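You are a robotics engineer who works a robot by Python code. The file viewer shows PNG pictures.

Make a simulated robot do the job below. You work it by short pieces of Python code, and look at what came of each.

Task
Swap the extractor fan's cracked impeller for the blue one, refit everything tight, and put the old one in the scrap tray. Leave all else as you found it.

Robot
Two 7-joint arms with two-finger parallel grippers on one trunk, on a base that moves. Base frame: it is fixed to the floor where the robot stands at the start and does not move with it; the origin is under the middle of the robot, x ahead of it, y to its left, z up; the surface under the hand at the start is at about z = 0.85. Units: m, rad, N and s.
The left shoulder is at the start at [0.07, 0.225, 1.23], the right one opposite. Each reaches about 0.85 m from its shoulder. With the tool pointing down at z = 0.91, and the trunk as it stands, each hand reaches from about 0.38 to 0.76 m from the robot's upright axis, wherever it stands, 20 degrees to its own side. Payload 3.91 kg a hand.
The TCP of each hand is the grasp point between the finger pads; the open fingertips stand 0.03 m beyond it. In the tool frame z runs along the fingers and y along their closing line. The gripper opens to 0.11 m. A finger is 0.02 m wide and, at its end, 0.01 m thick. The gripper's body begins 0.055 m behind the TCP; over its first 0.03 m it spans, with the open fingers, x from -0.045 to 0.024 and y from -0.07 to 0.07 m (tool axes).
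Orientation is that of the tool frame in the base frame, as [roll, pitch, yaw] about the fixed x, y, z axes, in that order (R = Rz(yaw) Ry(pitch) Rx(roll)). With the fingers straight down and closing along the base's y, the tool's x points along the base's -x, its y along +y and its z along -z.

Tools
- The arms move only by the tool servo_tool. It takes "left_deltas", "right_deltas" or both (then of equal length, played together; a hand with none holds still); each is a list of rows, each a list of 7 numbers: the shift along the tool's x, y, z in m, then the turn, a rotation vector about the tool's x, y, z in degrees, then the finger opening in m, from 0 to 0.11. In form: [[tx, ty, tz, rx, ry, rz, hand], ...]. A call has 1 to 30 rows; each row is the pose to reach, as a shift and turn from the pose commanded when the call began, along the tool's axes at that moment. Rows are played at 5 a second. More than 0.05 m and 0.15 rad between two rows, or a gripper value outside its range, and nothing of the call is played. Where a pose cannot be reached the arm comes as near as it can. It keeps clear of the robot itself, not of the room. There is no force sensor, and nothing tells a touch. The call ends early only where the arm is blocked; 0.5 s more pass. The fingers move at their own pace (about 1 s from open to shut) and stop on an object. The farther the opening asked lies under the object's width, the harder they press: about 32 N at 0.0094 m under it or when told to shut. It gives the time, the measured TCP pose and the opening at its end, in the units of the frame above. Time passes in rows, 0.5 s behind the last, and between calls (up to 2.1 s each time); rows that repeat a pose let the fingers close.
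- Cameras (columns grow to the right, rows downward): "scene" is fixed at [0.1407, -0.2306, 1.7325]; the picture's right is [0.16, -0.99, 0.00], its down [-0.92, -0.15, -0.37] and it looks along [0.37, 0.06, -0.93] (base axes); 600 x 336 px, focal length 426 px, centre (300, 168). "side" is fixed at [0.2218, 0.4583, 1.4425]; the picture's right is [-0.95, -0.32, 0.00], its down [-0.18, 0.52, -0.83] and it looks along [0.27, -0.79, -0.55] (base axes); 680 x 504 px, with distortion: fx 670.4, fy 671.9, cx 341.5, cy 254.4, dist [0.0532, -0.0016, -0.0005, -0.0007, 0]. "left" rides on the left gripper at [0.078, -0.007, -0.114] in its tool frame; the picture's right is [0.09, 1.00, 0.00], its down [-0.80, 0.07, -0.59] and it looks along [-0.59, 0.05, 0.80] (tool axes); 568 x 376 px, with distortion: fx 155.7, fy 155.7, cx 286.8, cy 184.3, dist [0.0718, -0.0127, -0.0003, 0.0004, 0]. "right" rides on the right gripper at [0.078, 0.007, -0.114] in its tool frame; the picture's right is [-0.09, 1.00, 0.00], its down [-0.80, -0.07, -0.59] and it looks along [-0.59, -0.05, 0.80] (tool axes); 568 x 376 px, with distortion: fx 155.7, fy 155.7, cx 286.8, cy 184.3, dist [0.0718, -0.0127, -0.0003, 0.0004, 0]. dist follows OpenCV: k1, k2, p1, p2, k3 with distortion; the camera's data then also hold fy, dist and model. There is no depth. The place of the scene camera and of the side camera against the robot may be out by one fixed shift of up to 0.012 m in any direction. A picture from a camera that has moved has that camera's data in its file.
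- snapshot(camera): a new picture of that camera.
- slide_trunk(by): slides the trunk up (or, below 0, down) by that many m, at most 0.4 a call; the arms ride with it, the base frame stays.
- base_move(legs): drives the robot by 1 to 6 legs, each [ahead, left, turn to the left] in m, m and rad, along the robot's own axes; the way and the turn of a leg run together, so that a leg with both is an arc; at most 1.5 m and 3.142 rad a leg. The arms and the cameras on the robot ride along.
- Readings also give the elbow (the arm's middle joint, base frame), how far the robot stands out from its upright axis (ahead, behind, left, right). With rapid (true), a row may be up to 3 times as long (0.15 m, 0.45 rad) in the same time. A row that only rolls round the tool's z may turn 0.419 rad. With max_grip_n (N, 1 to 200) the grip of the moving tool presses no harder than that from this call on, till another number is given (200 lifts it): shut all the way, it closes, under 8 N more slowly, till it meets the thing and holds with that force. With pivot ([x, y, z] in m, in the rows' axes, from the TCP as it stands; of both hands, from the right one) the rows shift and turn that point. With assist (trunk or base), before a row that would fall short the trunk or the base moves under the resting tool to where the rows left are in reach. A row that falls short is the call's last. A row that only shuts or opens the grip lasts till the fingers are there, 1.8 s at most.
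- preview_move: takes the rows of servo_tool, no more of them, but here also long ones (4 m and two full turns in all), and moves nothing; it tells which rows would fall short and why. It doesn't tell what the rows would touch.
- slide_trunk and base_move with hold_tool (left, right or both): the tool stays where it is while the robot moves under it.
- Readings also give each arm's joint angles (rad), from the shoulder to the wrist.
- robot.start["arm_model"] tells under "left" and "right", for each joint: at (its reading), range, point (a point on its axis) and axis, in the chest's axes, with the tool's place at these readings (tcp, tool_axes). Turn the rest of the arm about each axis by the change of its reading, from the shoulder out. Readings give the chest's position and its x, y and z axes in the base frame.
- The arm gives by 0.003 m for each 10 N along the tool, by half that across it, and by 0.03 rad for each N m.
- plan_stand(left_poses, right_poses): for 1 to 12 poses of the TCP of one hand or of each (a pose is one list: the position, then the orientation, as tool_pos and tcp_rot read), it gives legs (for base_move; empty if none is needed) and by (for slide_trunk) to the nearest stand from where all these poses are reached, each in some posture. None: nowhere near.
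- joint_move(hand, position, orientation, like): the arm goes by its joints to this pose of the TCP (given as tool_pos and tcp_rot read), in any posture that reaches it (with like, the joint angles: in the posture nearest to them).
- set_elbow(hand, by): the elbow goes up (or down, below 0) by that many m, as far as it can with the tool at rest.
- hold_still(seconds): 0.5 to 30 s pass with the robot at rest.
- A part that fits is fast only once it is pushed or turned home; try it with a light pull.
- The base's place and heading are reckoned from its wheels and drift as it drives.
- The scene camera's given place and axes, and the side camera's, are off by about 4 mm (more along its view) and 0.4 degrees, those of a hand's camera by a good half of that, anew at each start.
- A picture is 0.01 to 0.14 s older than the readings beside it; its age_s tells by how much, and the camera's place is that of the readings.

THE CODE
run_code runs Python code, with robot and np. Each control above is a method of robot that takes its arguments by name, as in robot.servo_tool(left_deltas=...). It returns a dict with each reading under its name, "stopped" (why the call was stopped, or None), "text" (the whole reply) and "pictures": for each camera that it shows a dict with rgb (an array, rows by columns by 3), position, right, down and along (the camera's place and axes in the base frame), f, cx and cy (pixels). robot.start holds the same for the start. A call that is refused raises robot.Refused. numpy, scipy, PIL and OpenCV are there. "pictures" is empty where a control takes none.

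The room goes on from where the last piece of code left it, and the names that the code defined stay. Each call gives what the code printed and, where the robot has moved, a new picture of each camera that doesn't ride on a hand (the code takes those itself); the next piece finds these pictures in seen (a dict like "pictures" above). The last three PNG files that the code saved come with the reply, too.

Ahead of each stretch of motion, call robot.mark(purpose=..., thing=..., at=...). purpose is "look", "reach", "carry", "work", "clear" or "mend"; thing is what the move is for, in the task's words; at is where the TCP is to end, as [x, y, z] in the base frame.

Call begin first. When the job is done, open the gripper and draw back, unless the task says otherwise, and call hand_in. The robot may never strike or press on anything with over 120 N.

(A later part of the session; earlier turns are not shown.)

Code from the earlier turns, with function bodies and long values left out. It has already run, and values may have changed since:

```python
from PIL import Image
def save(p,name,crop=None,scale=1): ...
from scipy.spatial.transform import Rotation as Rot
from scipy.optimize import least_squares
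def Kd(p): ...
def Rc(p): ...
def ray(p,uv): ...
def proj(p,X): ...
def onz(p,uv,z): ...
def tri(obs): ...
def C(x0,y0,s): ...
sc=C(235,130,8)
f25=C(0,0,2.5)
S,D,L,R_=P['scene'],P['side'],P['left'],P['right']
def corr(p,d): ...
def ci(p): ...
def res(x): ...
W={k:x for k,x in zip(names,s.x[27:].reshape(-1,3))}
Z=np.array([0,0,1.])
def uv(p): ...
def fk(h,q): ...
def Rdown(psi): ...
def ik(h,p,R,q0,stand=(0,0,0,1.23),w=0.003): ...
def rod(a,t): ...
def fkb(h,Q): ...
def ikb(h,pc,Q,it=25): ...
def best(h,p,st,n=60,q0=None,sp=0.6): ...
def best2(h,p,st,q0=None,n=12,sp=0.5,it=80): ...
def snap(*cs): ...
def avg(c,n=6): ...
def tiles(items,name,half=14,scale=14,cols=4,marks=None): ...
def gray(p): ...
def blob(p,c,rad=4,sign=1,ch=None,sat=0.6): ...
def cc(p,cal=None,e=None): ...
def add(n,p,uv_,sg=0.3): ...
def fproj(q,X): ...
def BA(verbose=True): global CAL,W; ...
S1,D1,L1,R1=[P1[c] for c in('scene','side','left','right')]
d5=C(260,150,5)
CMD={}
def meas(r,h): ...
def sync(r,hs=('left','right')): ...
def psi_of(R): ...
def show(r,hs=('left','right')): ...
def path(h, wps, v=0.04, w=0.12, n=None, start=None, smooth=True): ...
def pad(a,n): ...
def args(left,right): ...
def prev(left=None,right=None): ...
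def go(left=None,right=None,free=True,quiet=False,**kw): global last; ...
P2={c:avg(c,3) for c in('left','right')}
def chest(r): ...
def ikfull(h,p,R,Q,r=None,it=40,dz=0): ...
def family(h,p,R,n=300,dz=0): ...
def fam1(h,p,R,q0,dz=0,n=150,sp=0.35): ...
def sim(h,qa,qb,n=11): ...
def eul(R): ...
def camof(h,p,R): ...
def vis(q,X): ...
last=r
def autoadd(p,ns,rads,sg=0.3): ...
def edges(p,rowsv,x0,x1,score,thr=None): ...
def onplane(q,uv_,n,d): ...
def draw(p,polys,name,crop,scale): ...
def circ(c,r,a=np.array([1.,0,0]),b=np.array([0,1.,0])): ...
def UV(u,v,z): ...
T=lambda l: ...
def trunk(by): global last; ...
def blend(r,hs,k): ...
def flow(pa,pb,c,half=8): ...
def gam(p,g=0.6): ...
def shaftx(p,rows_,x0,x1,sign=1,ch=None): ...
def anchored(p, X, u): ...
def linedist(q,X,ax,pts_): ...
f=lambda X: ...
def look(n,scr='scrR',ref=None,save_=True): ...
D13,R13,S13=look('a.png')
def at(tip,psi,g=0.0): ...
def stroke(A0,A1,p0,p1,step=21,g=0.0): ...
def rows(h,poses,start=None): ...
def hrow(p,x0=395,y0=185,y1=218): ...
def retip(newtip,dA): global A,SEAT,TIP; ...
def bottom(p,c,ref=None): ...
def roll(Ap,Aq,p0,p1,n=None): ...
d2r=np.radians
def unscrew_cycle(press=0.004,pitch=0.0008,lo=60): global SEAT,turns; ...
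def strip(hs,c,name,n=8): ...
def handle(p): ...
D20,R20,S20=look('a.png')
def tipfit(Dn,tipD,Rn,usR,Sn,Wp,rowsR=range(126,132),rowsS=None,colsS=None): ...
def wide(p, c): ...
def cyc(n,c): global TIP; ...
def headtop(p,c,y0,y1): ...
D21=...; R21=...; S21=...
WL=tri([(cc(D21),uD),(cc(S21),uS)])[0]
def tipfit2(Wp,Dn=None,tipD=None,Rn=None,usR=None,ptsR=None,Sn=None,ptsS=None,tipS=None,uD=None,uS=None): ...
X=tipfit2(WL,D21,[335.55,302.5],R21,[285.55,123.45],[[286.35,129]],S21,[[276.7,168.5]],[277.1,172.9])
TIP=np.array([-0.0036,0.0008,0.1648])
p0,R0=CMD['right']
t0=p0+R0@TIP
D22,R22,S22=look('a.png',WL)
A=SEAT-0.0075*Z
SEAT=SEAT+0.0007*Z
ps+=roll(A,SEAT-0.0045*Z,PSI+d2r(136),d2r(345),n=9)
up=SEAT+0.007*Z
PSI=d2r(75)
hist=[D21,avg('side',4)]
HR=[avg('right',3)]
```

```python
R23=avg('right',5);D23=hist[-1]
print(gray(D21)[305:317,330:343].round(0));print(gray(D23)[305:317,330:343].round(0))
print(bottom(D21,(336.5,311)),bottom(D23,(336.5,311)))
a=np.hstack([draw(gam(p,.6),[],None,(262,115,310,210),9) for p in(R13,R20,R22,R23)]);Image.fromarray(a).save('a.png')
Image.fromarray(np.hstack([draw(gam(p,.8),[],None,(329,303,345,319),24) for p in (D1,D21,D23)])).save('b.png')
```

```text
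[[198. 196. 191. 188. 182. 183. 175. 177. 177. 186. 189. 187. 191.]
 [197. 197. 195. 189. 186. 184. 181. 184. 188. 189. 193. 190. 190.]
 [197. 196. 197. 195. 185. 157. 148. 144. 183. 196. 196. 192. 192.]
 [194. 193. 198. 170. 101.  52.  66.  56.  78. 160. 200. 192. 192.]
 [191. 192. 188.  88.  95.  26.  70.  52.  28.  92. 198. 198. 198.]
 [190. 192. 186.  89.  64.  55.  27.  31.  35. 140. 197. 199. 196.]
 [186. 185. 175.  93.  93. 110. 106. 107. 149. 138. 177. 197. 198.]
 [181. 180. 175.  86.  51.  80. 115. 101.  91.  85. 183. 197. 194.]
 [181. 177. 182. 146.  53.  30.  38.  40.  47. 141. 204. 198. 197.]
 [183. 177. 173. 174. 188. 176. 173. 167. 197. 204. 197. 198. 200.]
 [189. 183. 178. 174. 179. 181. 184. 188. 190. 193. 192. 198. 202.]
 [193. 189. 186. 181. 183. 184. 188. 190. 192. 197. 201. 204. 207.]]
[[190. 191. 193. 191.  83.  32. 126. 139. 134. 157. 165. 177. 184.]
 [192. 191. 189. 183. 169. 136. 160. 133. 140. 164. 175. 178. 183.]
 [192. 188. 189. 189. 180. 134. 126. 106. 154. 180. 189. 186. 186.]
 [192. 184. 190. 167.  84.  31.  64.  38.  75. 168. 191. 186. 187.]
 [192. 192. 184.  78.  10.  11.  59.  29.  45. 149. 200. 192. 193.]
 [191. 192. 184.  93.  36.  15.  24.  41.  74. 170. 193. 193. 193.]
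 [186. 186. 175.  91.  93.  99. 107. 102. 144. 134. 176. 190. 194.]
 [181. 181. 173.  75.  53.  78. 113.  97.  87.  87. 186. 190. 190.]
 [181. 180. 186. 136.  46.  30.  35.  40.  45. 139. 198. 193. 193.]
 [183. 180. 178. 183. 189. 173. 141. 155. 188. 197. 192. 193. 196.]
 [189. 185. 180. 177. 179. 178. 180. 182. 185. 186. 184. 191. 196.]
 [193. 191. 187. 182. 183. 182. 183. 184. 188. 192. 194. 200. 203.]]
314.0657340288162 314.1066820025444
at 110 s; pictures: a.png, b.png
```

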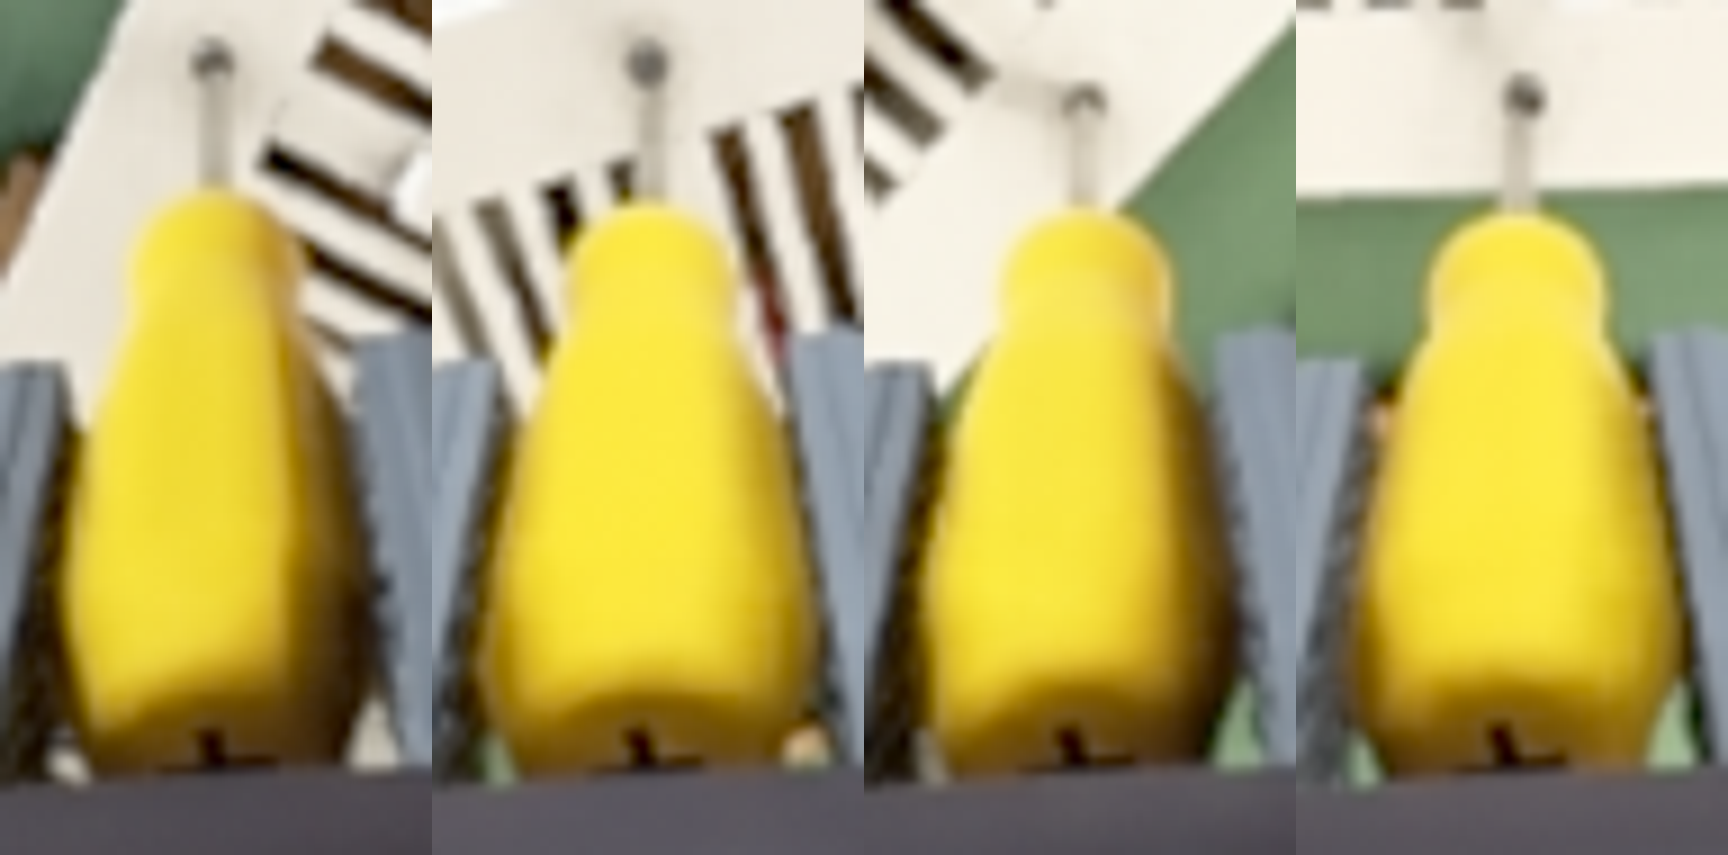

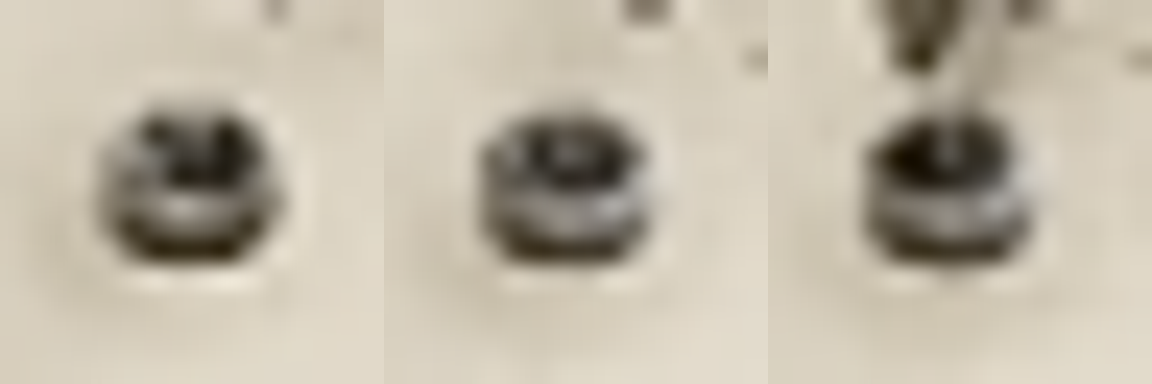

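```python
S23=avg('scene',3);uR=blob(R23,[287.3,125.8],3.2);print(uR,shaftx(R23,range(129,133),282,291).T,shaftx(S23,range(168,172),274,281).T)
X=tipfit2(WL,D23,[321+229/16,292+226/16],R23,uR-[0,0.1],[[286.55,130]],S23,[[278.3,170]])
```

```text
[287.3125 126.0314] [[129.5    130.5    131.5    132.5   ]
 [286.7287 286.735  286.7639 286.6725]] [[168.5    169.5    170.5    171.5   ]
 [278.2097 278.1884 278.187  278.3617]]
[-0.1  0.   0.2 -0.2] [ 0.4318 -0.1483  0.9411] rel mm [1.38 0.29 7.46]
in tool (meas) [-0.0064 -0.0008  0.1628] (cmd) [-0.0058 -0.0008  0.1636] tip px [286.6188 127.6762]
at 110 s; pictures: none, as the robot has not moved
```

```python
TIP=np.array([-0.0048,0.0003,0.1645]);p0,R0=CMD['right'];t0=p0+R0@TIP
SEAT=np.r_[(t0-(X-WL))[:2],0.9325];print(SEAT,SEAT[:2]-WL[:2])
go(right=[at(SEAT+dz*Z,PSI) for dz in(0.004,0.0,-0.004,-0.008,-0.0105)],free=False)
A=SEAT-0.0105*Z
seq=[(avg('side',3),avg('right',3))]
def lag(r):
    pm,Rm=meas(r,'right');return ((pm-CMD['right'][0])*1000).round(1),(Rot.from_matrix(Rm@CMD['right'][1].T).as_rotvec()*1000).round(1)
for k in range(3):
    r=go(right=[at(A,PSI+d2r(a)) for a in(8,18,28,35)],free=False,quiet=True);PSI+=d2r(35)
    seq.append((avg('side',3),avg('right',3)));print(np.degrees(PSI).round(),lag(r),r['right_opening'],handle(seq[-1][1]).round(2),bottom(seq[-1][0],(336.5,311)),hrow(seq[-1][0],333,235,265))
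    if lag(r)[1][2]<-12:break
Image.fromarray(np.hstack([draw(gam(p[1],.6),[],None,(262,115,310,210),8) for p in seq])).save('a.png')
Image.fromarray(np.hstack([draw(gam(p[0],.8),[],None,(329,299,345,319),20) for p in seq])).save('b.png')
```

```text
[ 0.4291 -0.1492  0.9325] [-0.0013 -0.0006]
right err mm [-1.3  0.9 11.9] rot mrad [-12.5  -0.3  -2.4]
right [ 0.4268 -0.153   1.0984] psi 74.9 z [ 0.0003 -0.0125 -0.9999] open 0.0306 q [ 1.74  0.34 -1.95  1.77 -1.24  0.09  1.79]
t 111.8 chest [-0.0085, -0.1503, 1.4154]
110.0 (array([-0. ,  2.1, 10.2]), array([-9.5,  5.7, -0.3])) 0.0306 [286.16 138.62] 314.12323278188705 254.6688992381096
145.0 (array([-1.4,  2.2, 11. ]), array([-5.2,  2.4,  2.9])) 0.0306 [286.23 138.95] 314.1212754249573 254.87037032842636
180.0 (array([-1.1,  2.6, 11.8]), array([-7.6,  1. ,  1. ])) 0.0306 [288.2  139.48] 314.0625054836273 255.1690353155136
at 115 s; pictures: scene, side, a.png, b.png
```

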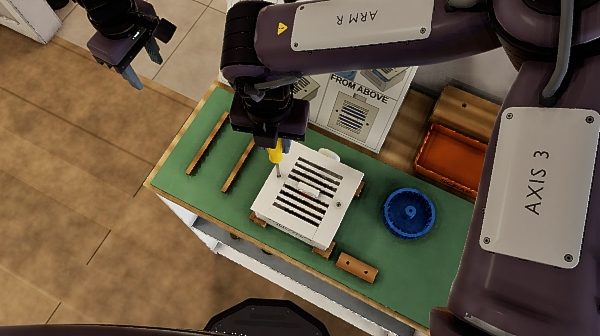

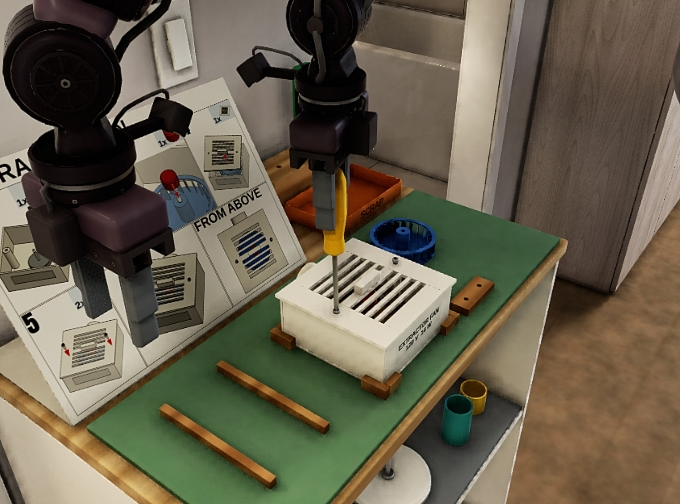

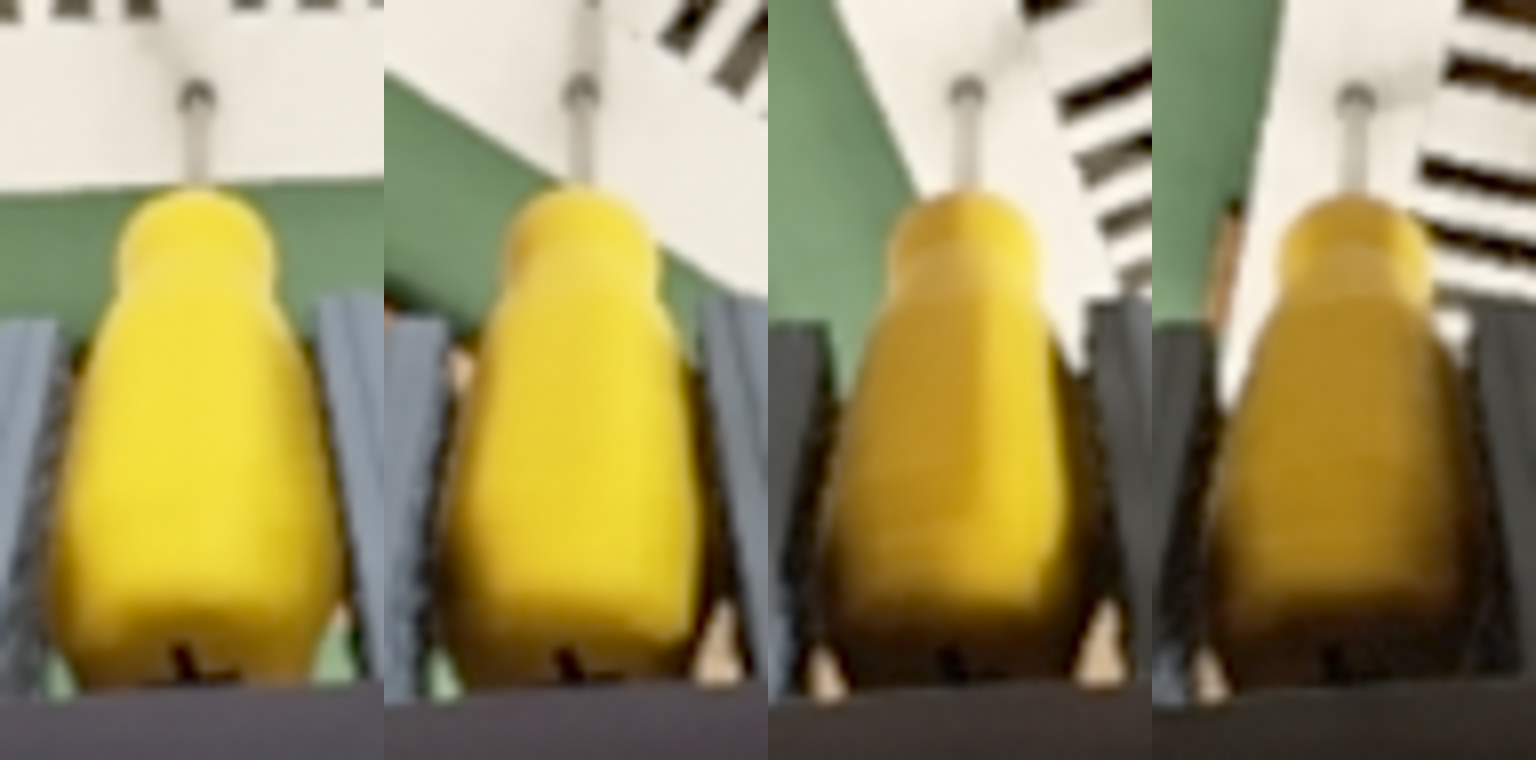

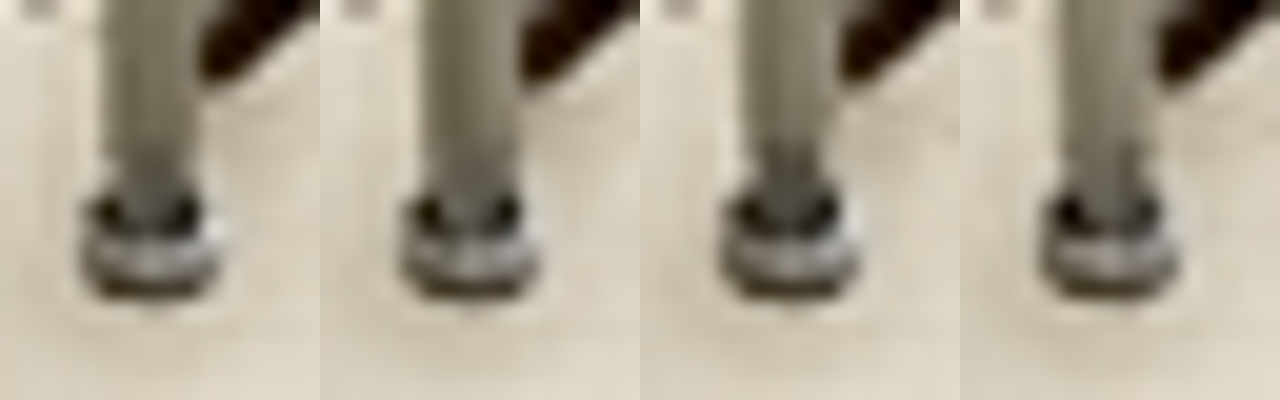

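```python
pc,Rc0=CMD['right'];TIP=np.array([-0.002,0.0003,0.1645]);A0=pc+Rc0@TIP;A=SEAT-0.008*Z
ps=[at(A0+(A-A0)*f_,PSI+d2r(a)) for f_,a in((0.35,8),(0.7,16),(0.85,30))]+[at(A,PSI+d2r(50))]+roll(A,A+0.002*Z,PSI+d2r(50),d2r(345),n=6)
go(right=ps,free=False);PSI=d2r(345)
seq.append((avg('side',4),avg('right',3)));print(handle(seq[-1][1]).round(2),[round(bottom(s_[0],(336.5,311)),2) for s_ in seq])
Image.fromarray(np.hstack([draw(gam(p[1],.6),[],None,(262,115,310,210),8) for p in seq[-3:]])).save('a.png')
Image.fromarray(np.hstack([draw(gam(p[0],.8),[],None,(329,299,345,319),20) for p in seq])).save('b.png')
```

```text
right err mm [-1.1  2.3  6.3] rot mrad [-6.9 11.2 -0.8]
right [ 0.426  -0.1467  1.0973] psi -15.0 z [-0.0112 -0.0069 -0.9999] open 0.0306 q [ 2.07  0.15 -2.33  1.83 -0.81  0.32 -2.72]
t 117.6 chest [-0.006, -0.1503, 1.4113]
[285.95 139.6 ] [np.float64(314.11), np.float64(314.12), np.float64(314.12), np.float64(314.06), np.float64(313.95)]
at 118 s; pictures: scene, side, a.png, b.png
```

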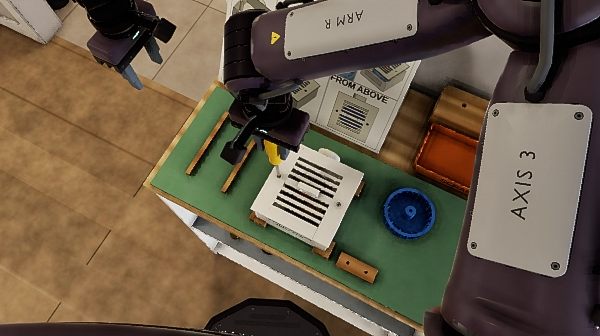

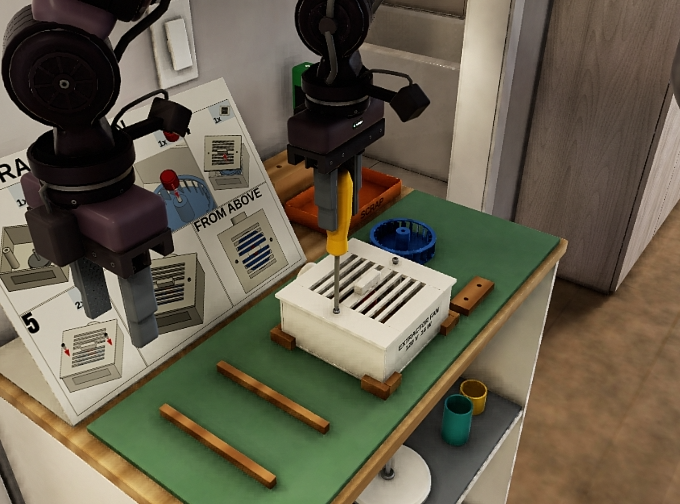

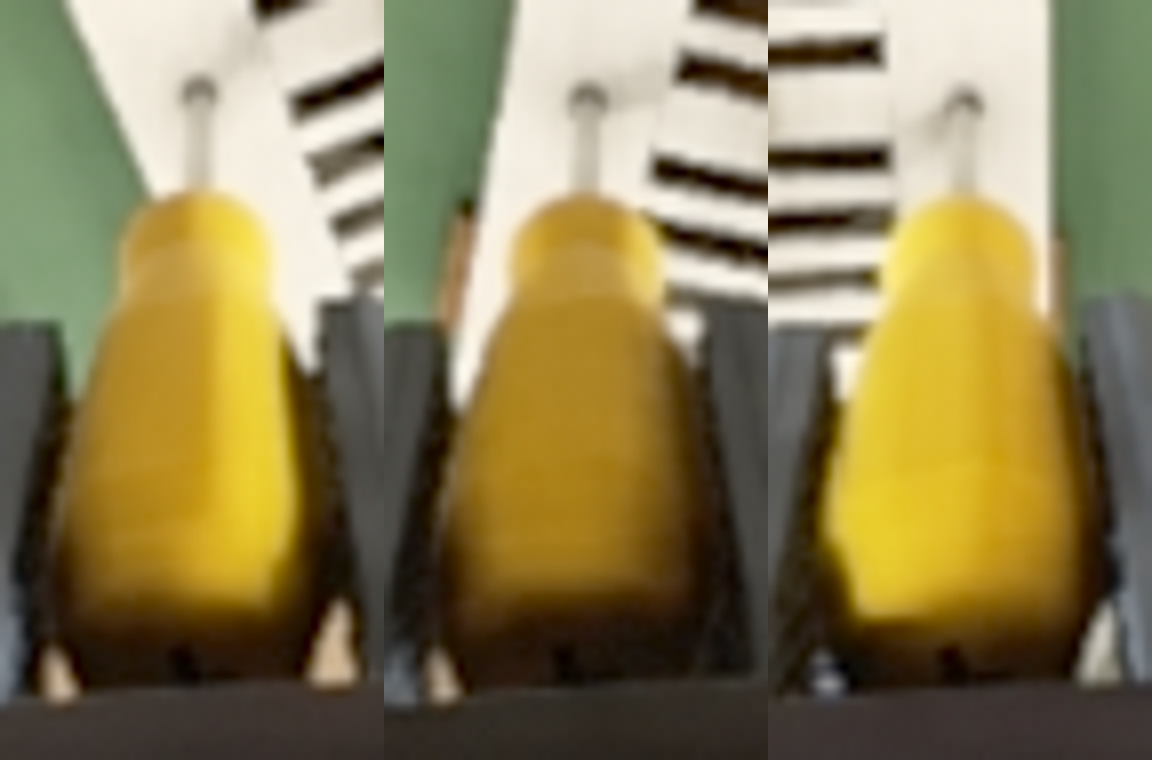

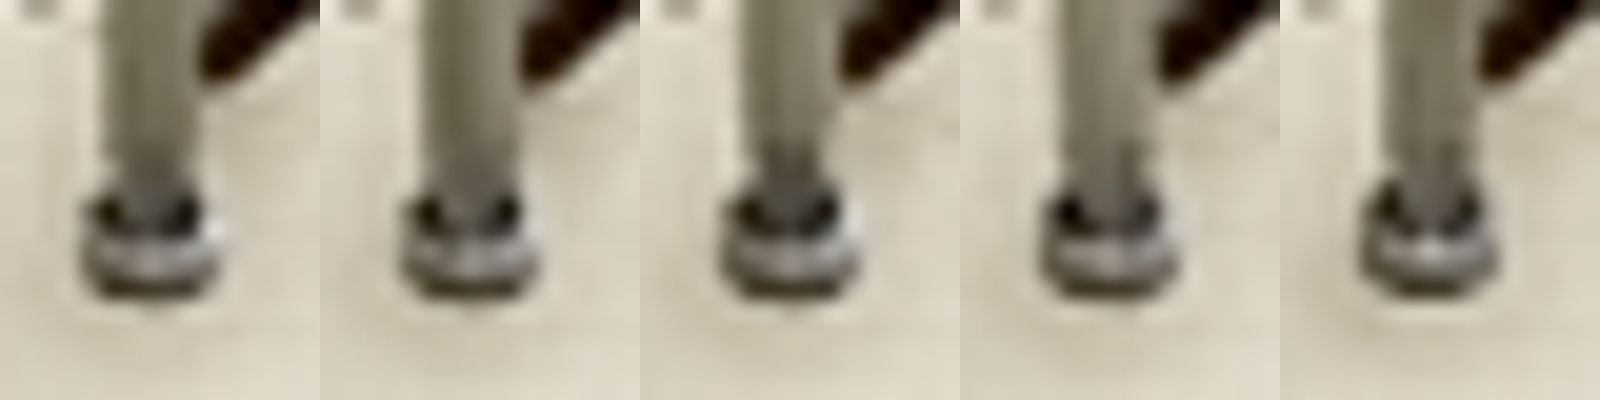

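```python
TIP=np.array([-0.007,0.0003,0.1645]);SEAT=SEAT+0.0005*Z;turns=0.7
up=SEAT+0.007*Z
go(right=[at(SEAT+0.001*Z,PSI),at(up,PSI)]+roll(up,up,PSI,d2r(75)),free=False);PSI=d2r(75)
D24,R24,S24=look('a.png',WL);hist=[D23,D24];HR=[R24];print(handle(R24))
```

```text
Traceback (most recent call last):
  File "code65", line 4, in <module>
    go(right=[at(SEAT+0.001*Z,PSI),at(up,PSI)]+roll(up,up,PSI,d2r(75)),free=False);PSI=d2r(75)
    ~~^^^^^^^^^^^^^^^^^^^^^^^^^^^^^^^^^^^^^^^^^^^^^^^^^^^^^^^^^^^^^^^^^^^^^^^^^^^^
  File "code15", line 40, in go
    r=robot.servo_tool(**args(left,right),**kw);last=r;LOG.append(r)
Refused: row 3 steps farther than a row can; nothing moved
at 118 s; pictures: scene, side
```

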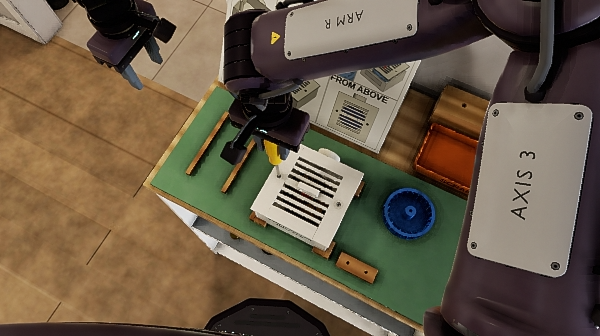

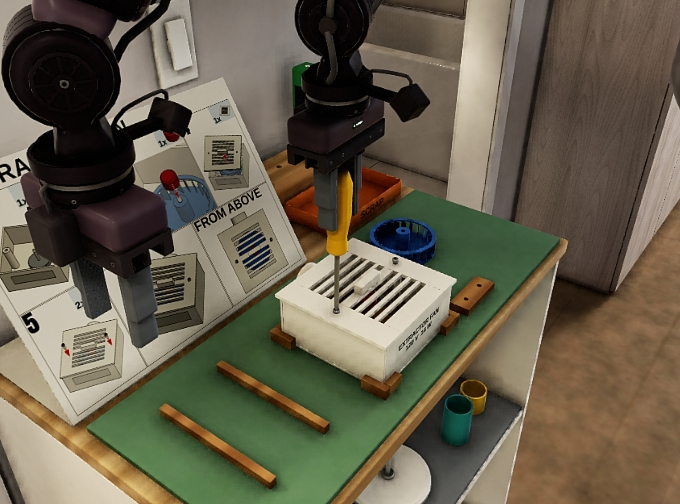

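```python
def back(up0,up1,p0,p1):
    a=at(up0,p0)[0];b=at(up1,p1)[0];ps=roll(up0,up1,p0,p1);n=len(ps)
    return [(a+(b-a)*(i+1)/n,R,g) for i,(p,R,g) in enumerate(ps)]
go(right=[at(SEAT+0.001*Z,PSI),at(up,PSI)]+back(up,up,PSI,d2r(75)),free=False);PSI=d2r(75)
D24,R24,S24=look('a.png',WL);hist=[D23,D24];HR=[R24];print(handle(R24))
```

```text
right err mm [-1.1  0.4 -0.4] rot mrad [-1.1 -0.3  5.6]
right [ 0.4265 -0.1557  1.1041] psi 75.3 z [ 0.0003 -0.0011 -1.    ] open 0.0306 q [ 1.78  0.36 -1.95  1.81 -1.23  0.11  1.8 ]
t 120.9 chest [-0.0054, -0.1504, 1.411]
side crop0 [321 292] scale 16.0
right crop0 [276 118] scale 24.0
scene crop0 [269 166] scale 24.0
[286.212  139.3277]
at 121 s; pictures: scene, side, a.png
```

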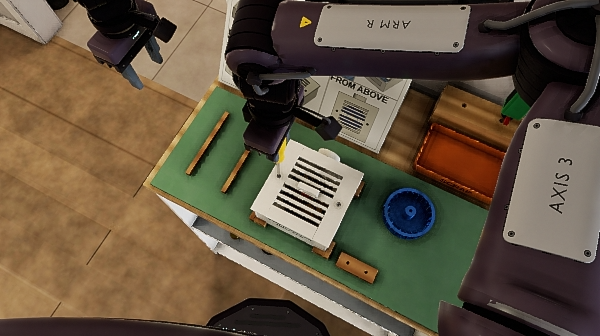

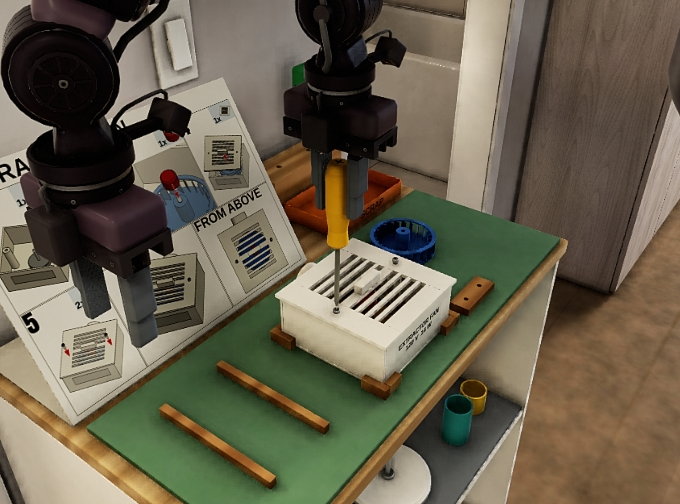

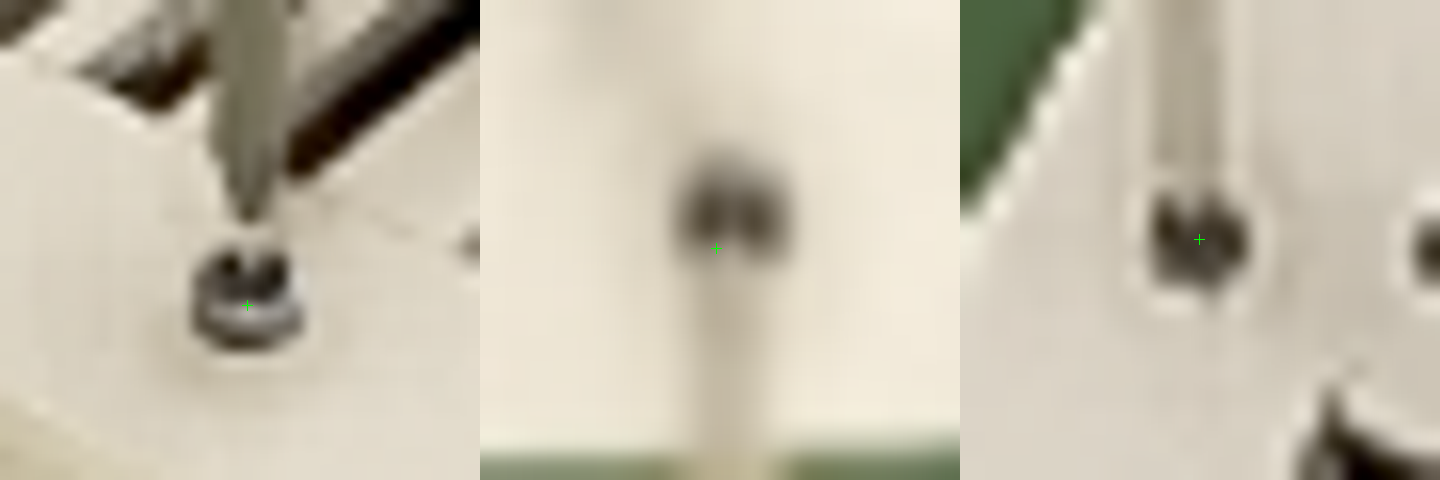

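```python
def with_tip(t,fn):
    global TIP
    old=TIP;TIP=np.array(t)
    try:return fn()
    finally:TIP=old
def teff():
    t=TIP.copy();n=np.linalg.norm(t[:2]);t[:2]*=min(1,0.0044/n);return t
def unscrew_cycle(press=0.004,pitch=0.0008,lo=75,ret=True):
    global SEAT,turns
    a=SEAT-press*Z;SEAT=SEAT+0.75*pitch*Z;b=SEAT-press*Z;up=SEAT+0.007*Z
    ps=[at(a+0.003*Z,d2r(lo)),at(a+0.0005*Z,d2r(lo))]+with_tip(teff(),lambda:[at(a,d2r(lo+6))]+roll(a,b,d2r(lo+6),d2r(lo+270),n=12))+[at(up-0.003*Z,d2r(lo+270)),at(up+0.0005*Z,d2r(lo+270))]
    if ret:ps+=back(up+0.0005*Z,up+0.0005*Z,d2r(lo+270),d2r(lo))
    r=go(right=ps,free=False,quiet=True);turns+=0.75;return r
HREF=139.33
cyc(3,(336.5,311))
```

```text
1.45 127.2 None 0.0306 handle [286.28 139.27] q [ 1.78  0.36 -1.94  1.81 -1.24  0.12  1.8 ]
2.2 133.4 None 0.0306 handle [286.32 139.24] q [ 1.78  0.36 -1.96  1.81 -1.22  0.11  1.8 ]
2.95 139.6 None 0.0306 handle [286.33 139.28] q [ 1.75  0.37 -1.93  1.8  -1.25  0.1   1.79]
at 140 s; pictures: scene, side, a.png, b.png
```

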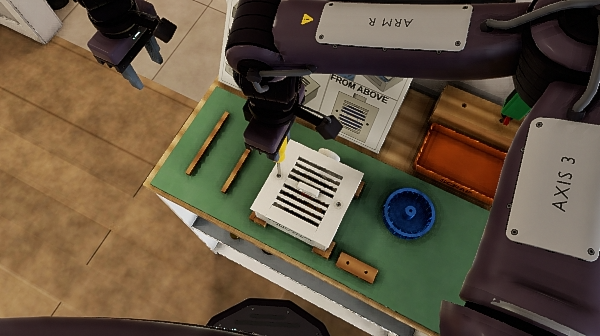

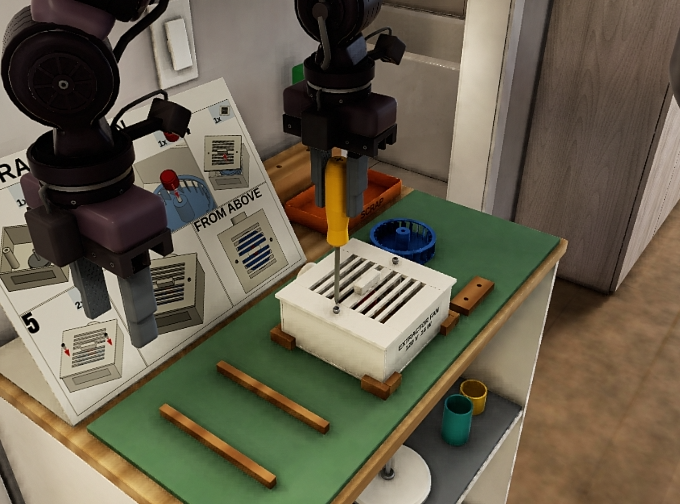

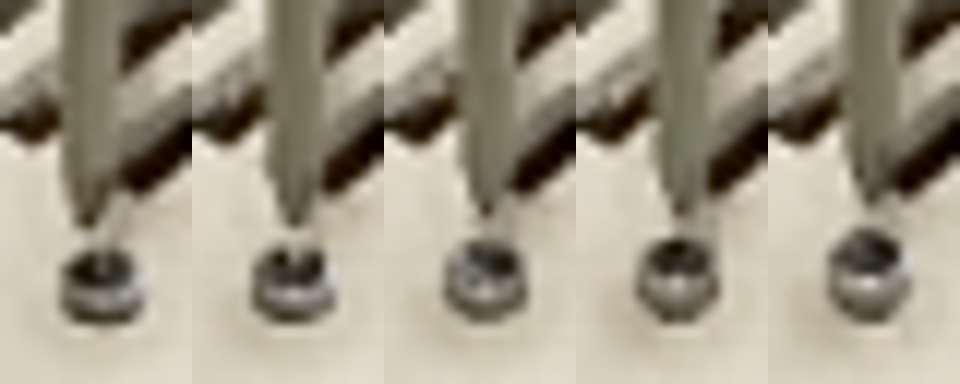

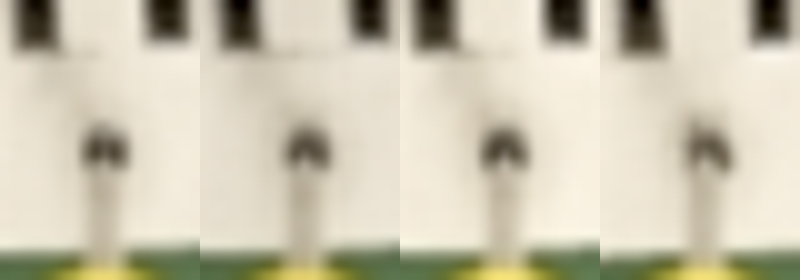

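```python
SEAT[0]+=0.0004
cyc(3,(336.5,311))
for p in hist:print(headtop(p,(336.5,311),302,316))
Image.fromarray(np.hstack([draw(gam(p,.8),[(circ(WL+[0,0,dz+0.0018],0.0042),(0,255,0))],None,(329,298,345,318),20) for p,dz in((D21,0),(hist[-4],0.00236),(hist[-3],0.00296),(hist[-2],0.00356),(hist[-1],0.0038))])).save('c.png')
```

```text
3.7 145.8 None 0.0306 handle [286.32 139.28] q [ 1.78  0.36 -1.96  1.81 -1.23  0.12  1.8 ]
4.45 152.1 None 0.0306 handle [286.33 139.25] q [ 1.78  0.36 -1.94  1.81 -1.24  0.12  1.8 ]
5.2 158.4 None 0.0306 handle [286.35 139.28] q [ 1.8   0.35 -1.98  1.82 -1.2   0.13  1.81]
[ 37.  48.  46.  32. 133. 106.  31.  10.  15.  93.  53.  30. 141. 178.]
[ 64.  60.  61.  53. 146. 113.  12.  22.  30. 109.  54.  38. 175. 171.]
[ 43.  66.  40. 118. 129.  62.  21.  21.  76.  93.  54.  72. 174. 167.]
[ 76.  69.  53. 111. 116.   7.  21.  25. 105.  84.  63.  47. 165. 164.]
[ 31.  48. 116. 133.  56.  11.  19.  34. 119.  88.  47.  53. 168. 165.]
[ 34.  82. 154. 162.  30.  20.  23.  90. 106.  83.  43.  43. 160. 157.]
[ 16.  99. 154. 125.  23.  19.  30.  97.  82.  73.  34.  11. 170. 169.]
[ 22.  73. 150.  64.   3.  18.  51. 101.  90.  76.  18.  12. 176. 176.]
at 158 s; pictures: scene, side, a.png, b.png, c.png
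```

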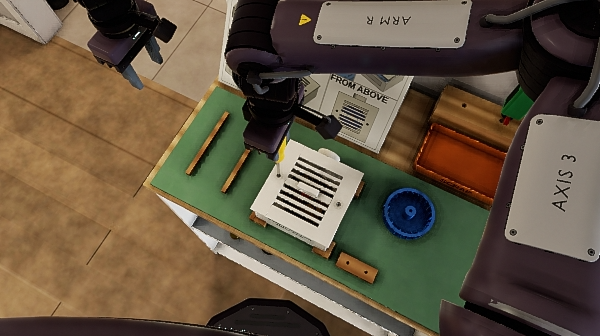

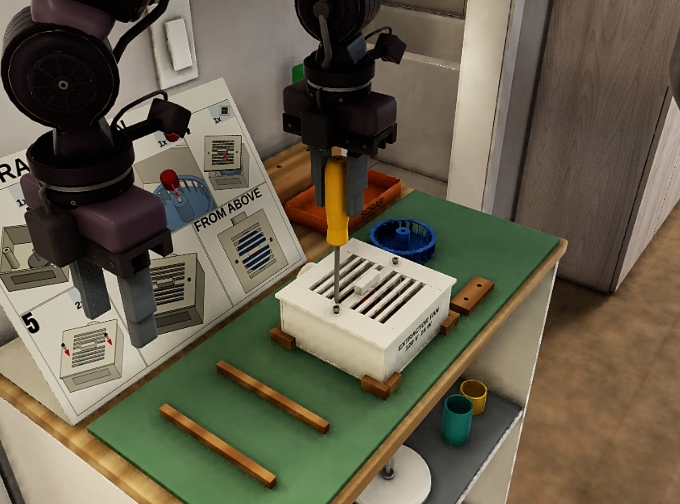

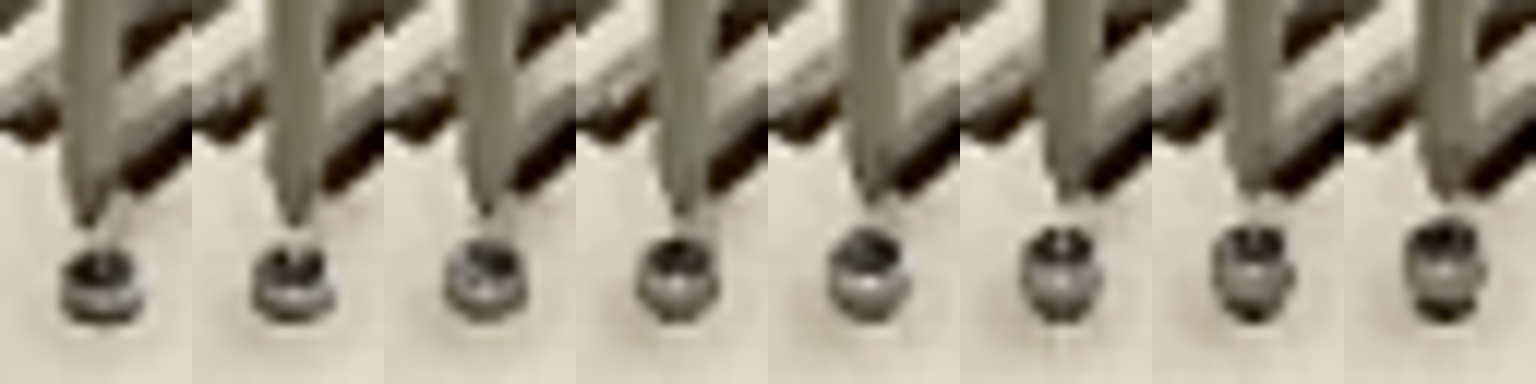

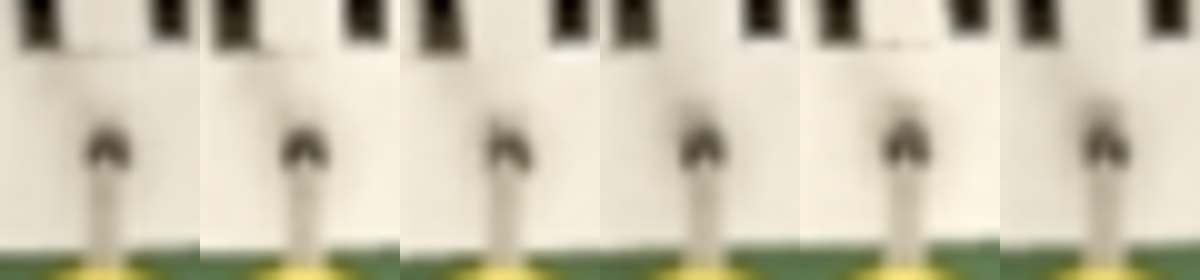

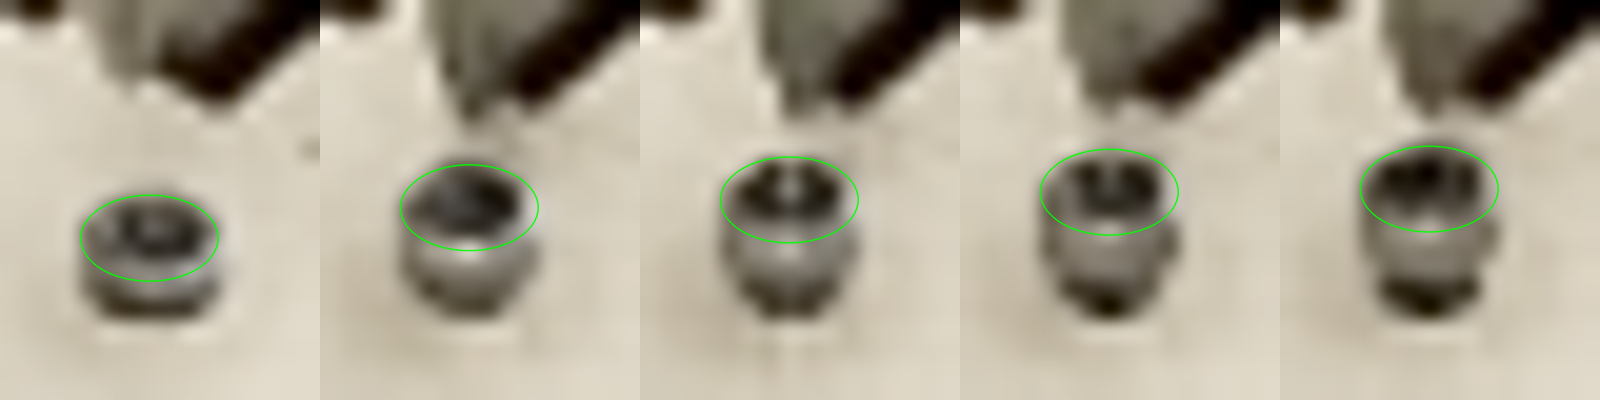

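```python
cyc(1,(336.5,311))
for p in hist[-3:]:print(headtop(p,(336.5,311),302,316))
Image.fromarray(np.hstack([draw(gam(p,.8),[(circ(WL+[0,0,dz+0.0018],0.0042),(0,255,0))],None,(329,298,345,318),20) for p,dz in((D21,0),(hist[-3],0.004),(hist[-2],0.004),(hist[-1],0.004))])).save('c.png')
```

```text
5.95 164.6 None 0.0306 handle [286.33 139.25] q [ 1.78  0.36 -1.93  1.81 -1.25  0.11  1.8 ]
[ 16.  99. 154. 125.  23.  19.  30.  97.  82.  73.  34.  11. 170. 169.]
[ 22.  73. 150.  64.   3.  18.  51. 101.  90.  76.  18.  12. 176. 176.]
[ 20. 116. 171. 102.   8.  12.  48. 100.  83.  76.  28.  14. 168. 165.]
at 165 s; pictures: scene, side, a.png, b.png, c.png
```

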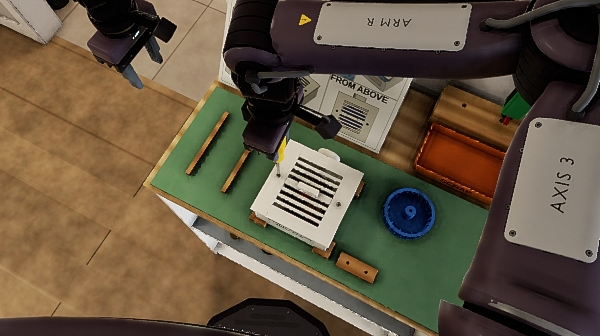

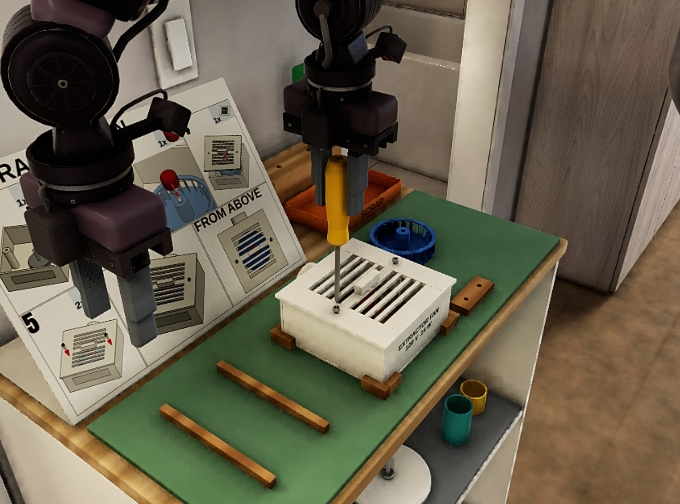

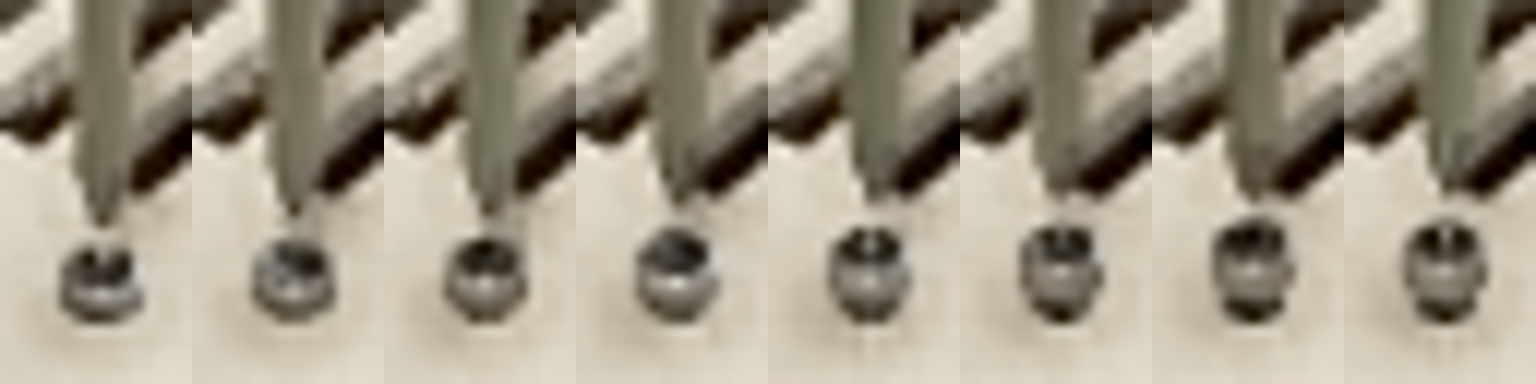

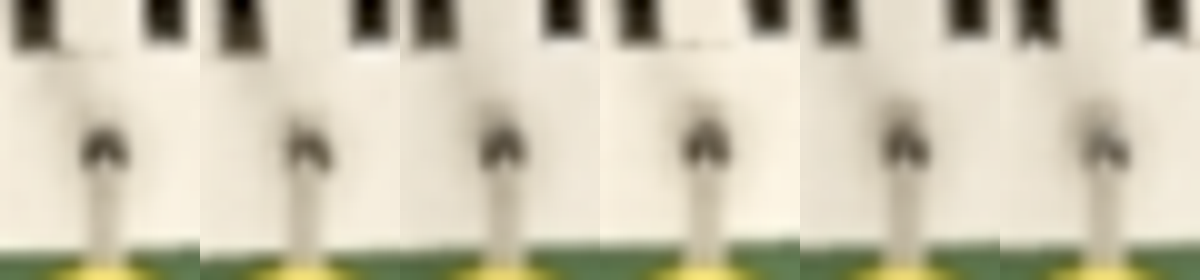

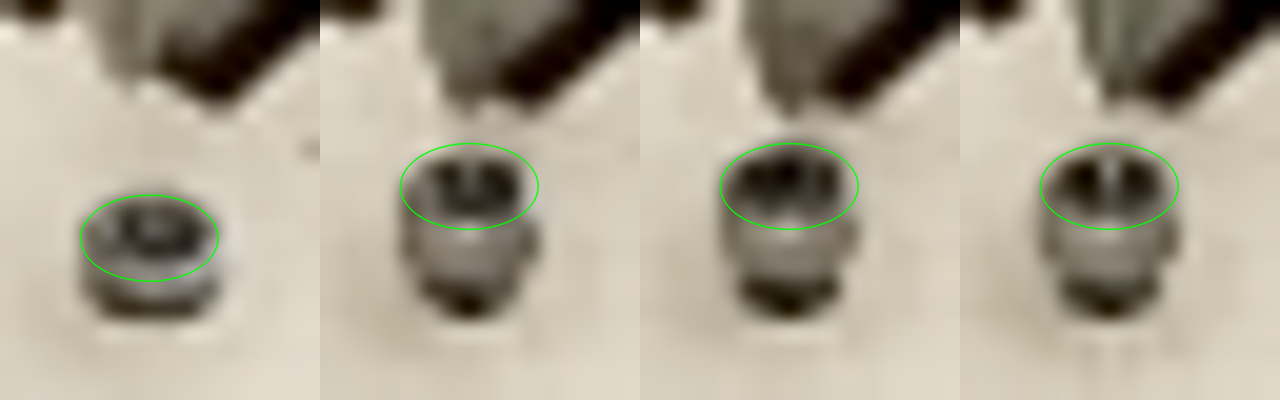

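```python
SEATL_out=SEAT.copy()
S5=avg('scene',1)
for n,a,b in(('nl',d5(472,682),sc(520,413)),('nr',d5(508,691),sc(503,447)),('fl',d5(570,603),sc(680,487)),('fr',d5(606,613),sc(662,522))):
    X,e=tri([(cc(D1),a),(cc(S),b)]);print(n,uv(X),e)
print('screws',uv(W['scrL']),uv(W['scrR']),uv((W['scrL']+W['scrR'])/2),np.degrees(np.arctan2(*(W['scrL']-W['scrR'])[1::-1]))-90)
def box(c,du,dv,z0,z1):
    P_=[UV(c[0]+a*du,c[1]+b*dv,0) for a,b in((1,1),(1,-1),(-1,-1),(-1,1),(1,1))]
    return [([p+z*Z for p in P_],(0,255,0)) for z in(z0,z1)]+[([p+z0*Z,p+z1*Z],(0,255,0)) for p in P_[:4]]
c0=uv((W['scrL']+W['scrR'])/2)
pol=box(c0,0.005,0.021,0.9315,0.9435)
draw(gam(D1,1.3),pol,'a.png',(340,255,400,305),16);
# rails
Sx=P2 and avg('scene',1)
for n,ud,us in(('r1back',[165,407],f25(568,283)),('r2back',[221,364],f25(653,322)),('r1front',[272,478],[189.5,172]),('r2front',[326,424],[223.5,190])):
    print(n,uv(onz(cc(D1),ud,0.8675)))
save(D1,'b.png',crop=(150,350,340,500),scale=6)
```

```text
nl [ 0.4605 -0.0544  0.9424] [-0.1 -0.1 -0.   0.2]
nr [ 0.45   -0.0551  0.9439] [-0.2 -0.1 -0.   0.3]
fl [ 0.4607 -0.0982  0.9422] [-0.3 -0.2 -0.1  0.5]
fr [ 0.4498 -0.0985  0.9435] [-0.5 -0.2 -0.1  0.7]
screws [ 0.4547 -0.0103  0.9337] [ 0.4547 -0.1427  0.9333] [ 0.4547 -0.0765  0.9335] -17.801316700282328
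r1back [0.5576 0.183  0.8675]
r2back [0.5572 0.0939 0.8675]
r1front [0.3932 0.1832 0.8675]
r2front [0.3927 0.0928 0.8675]
at 165 s; pictures: a.png, b.png
```

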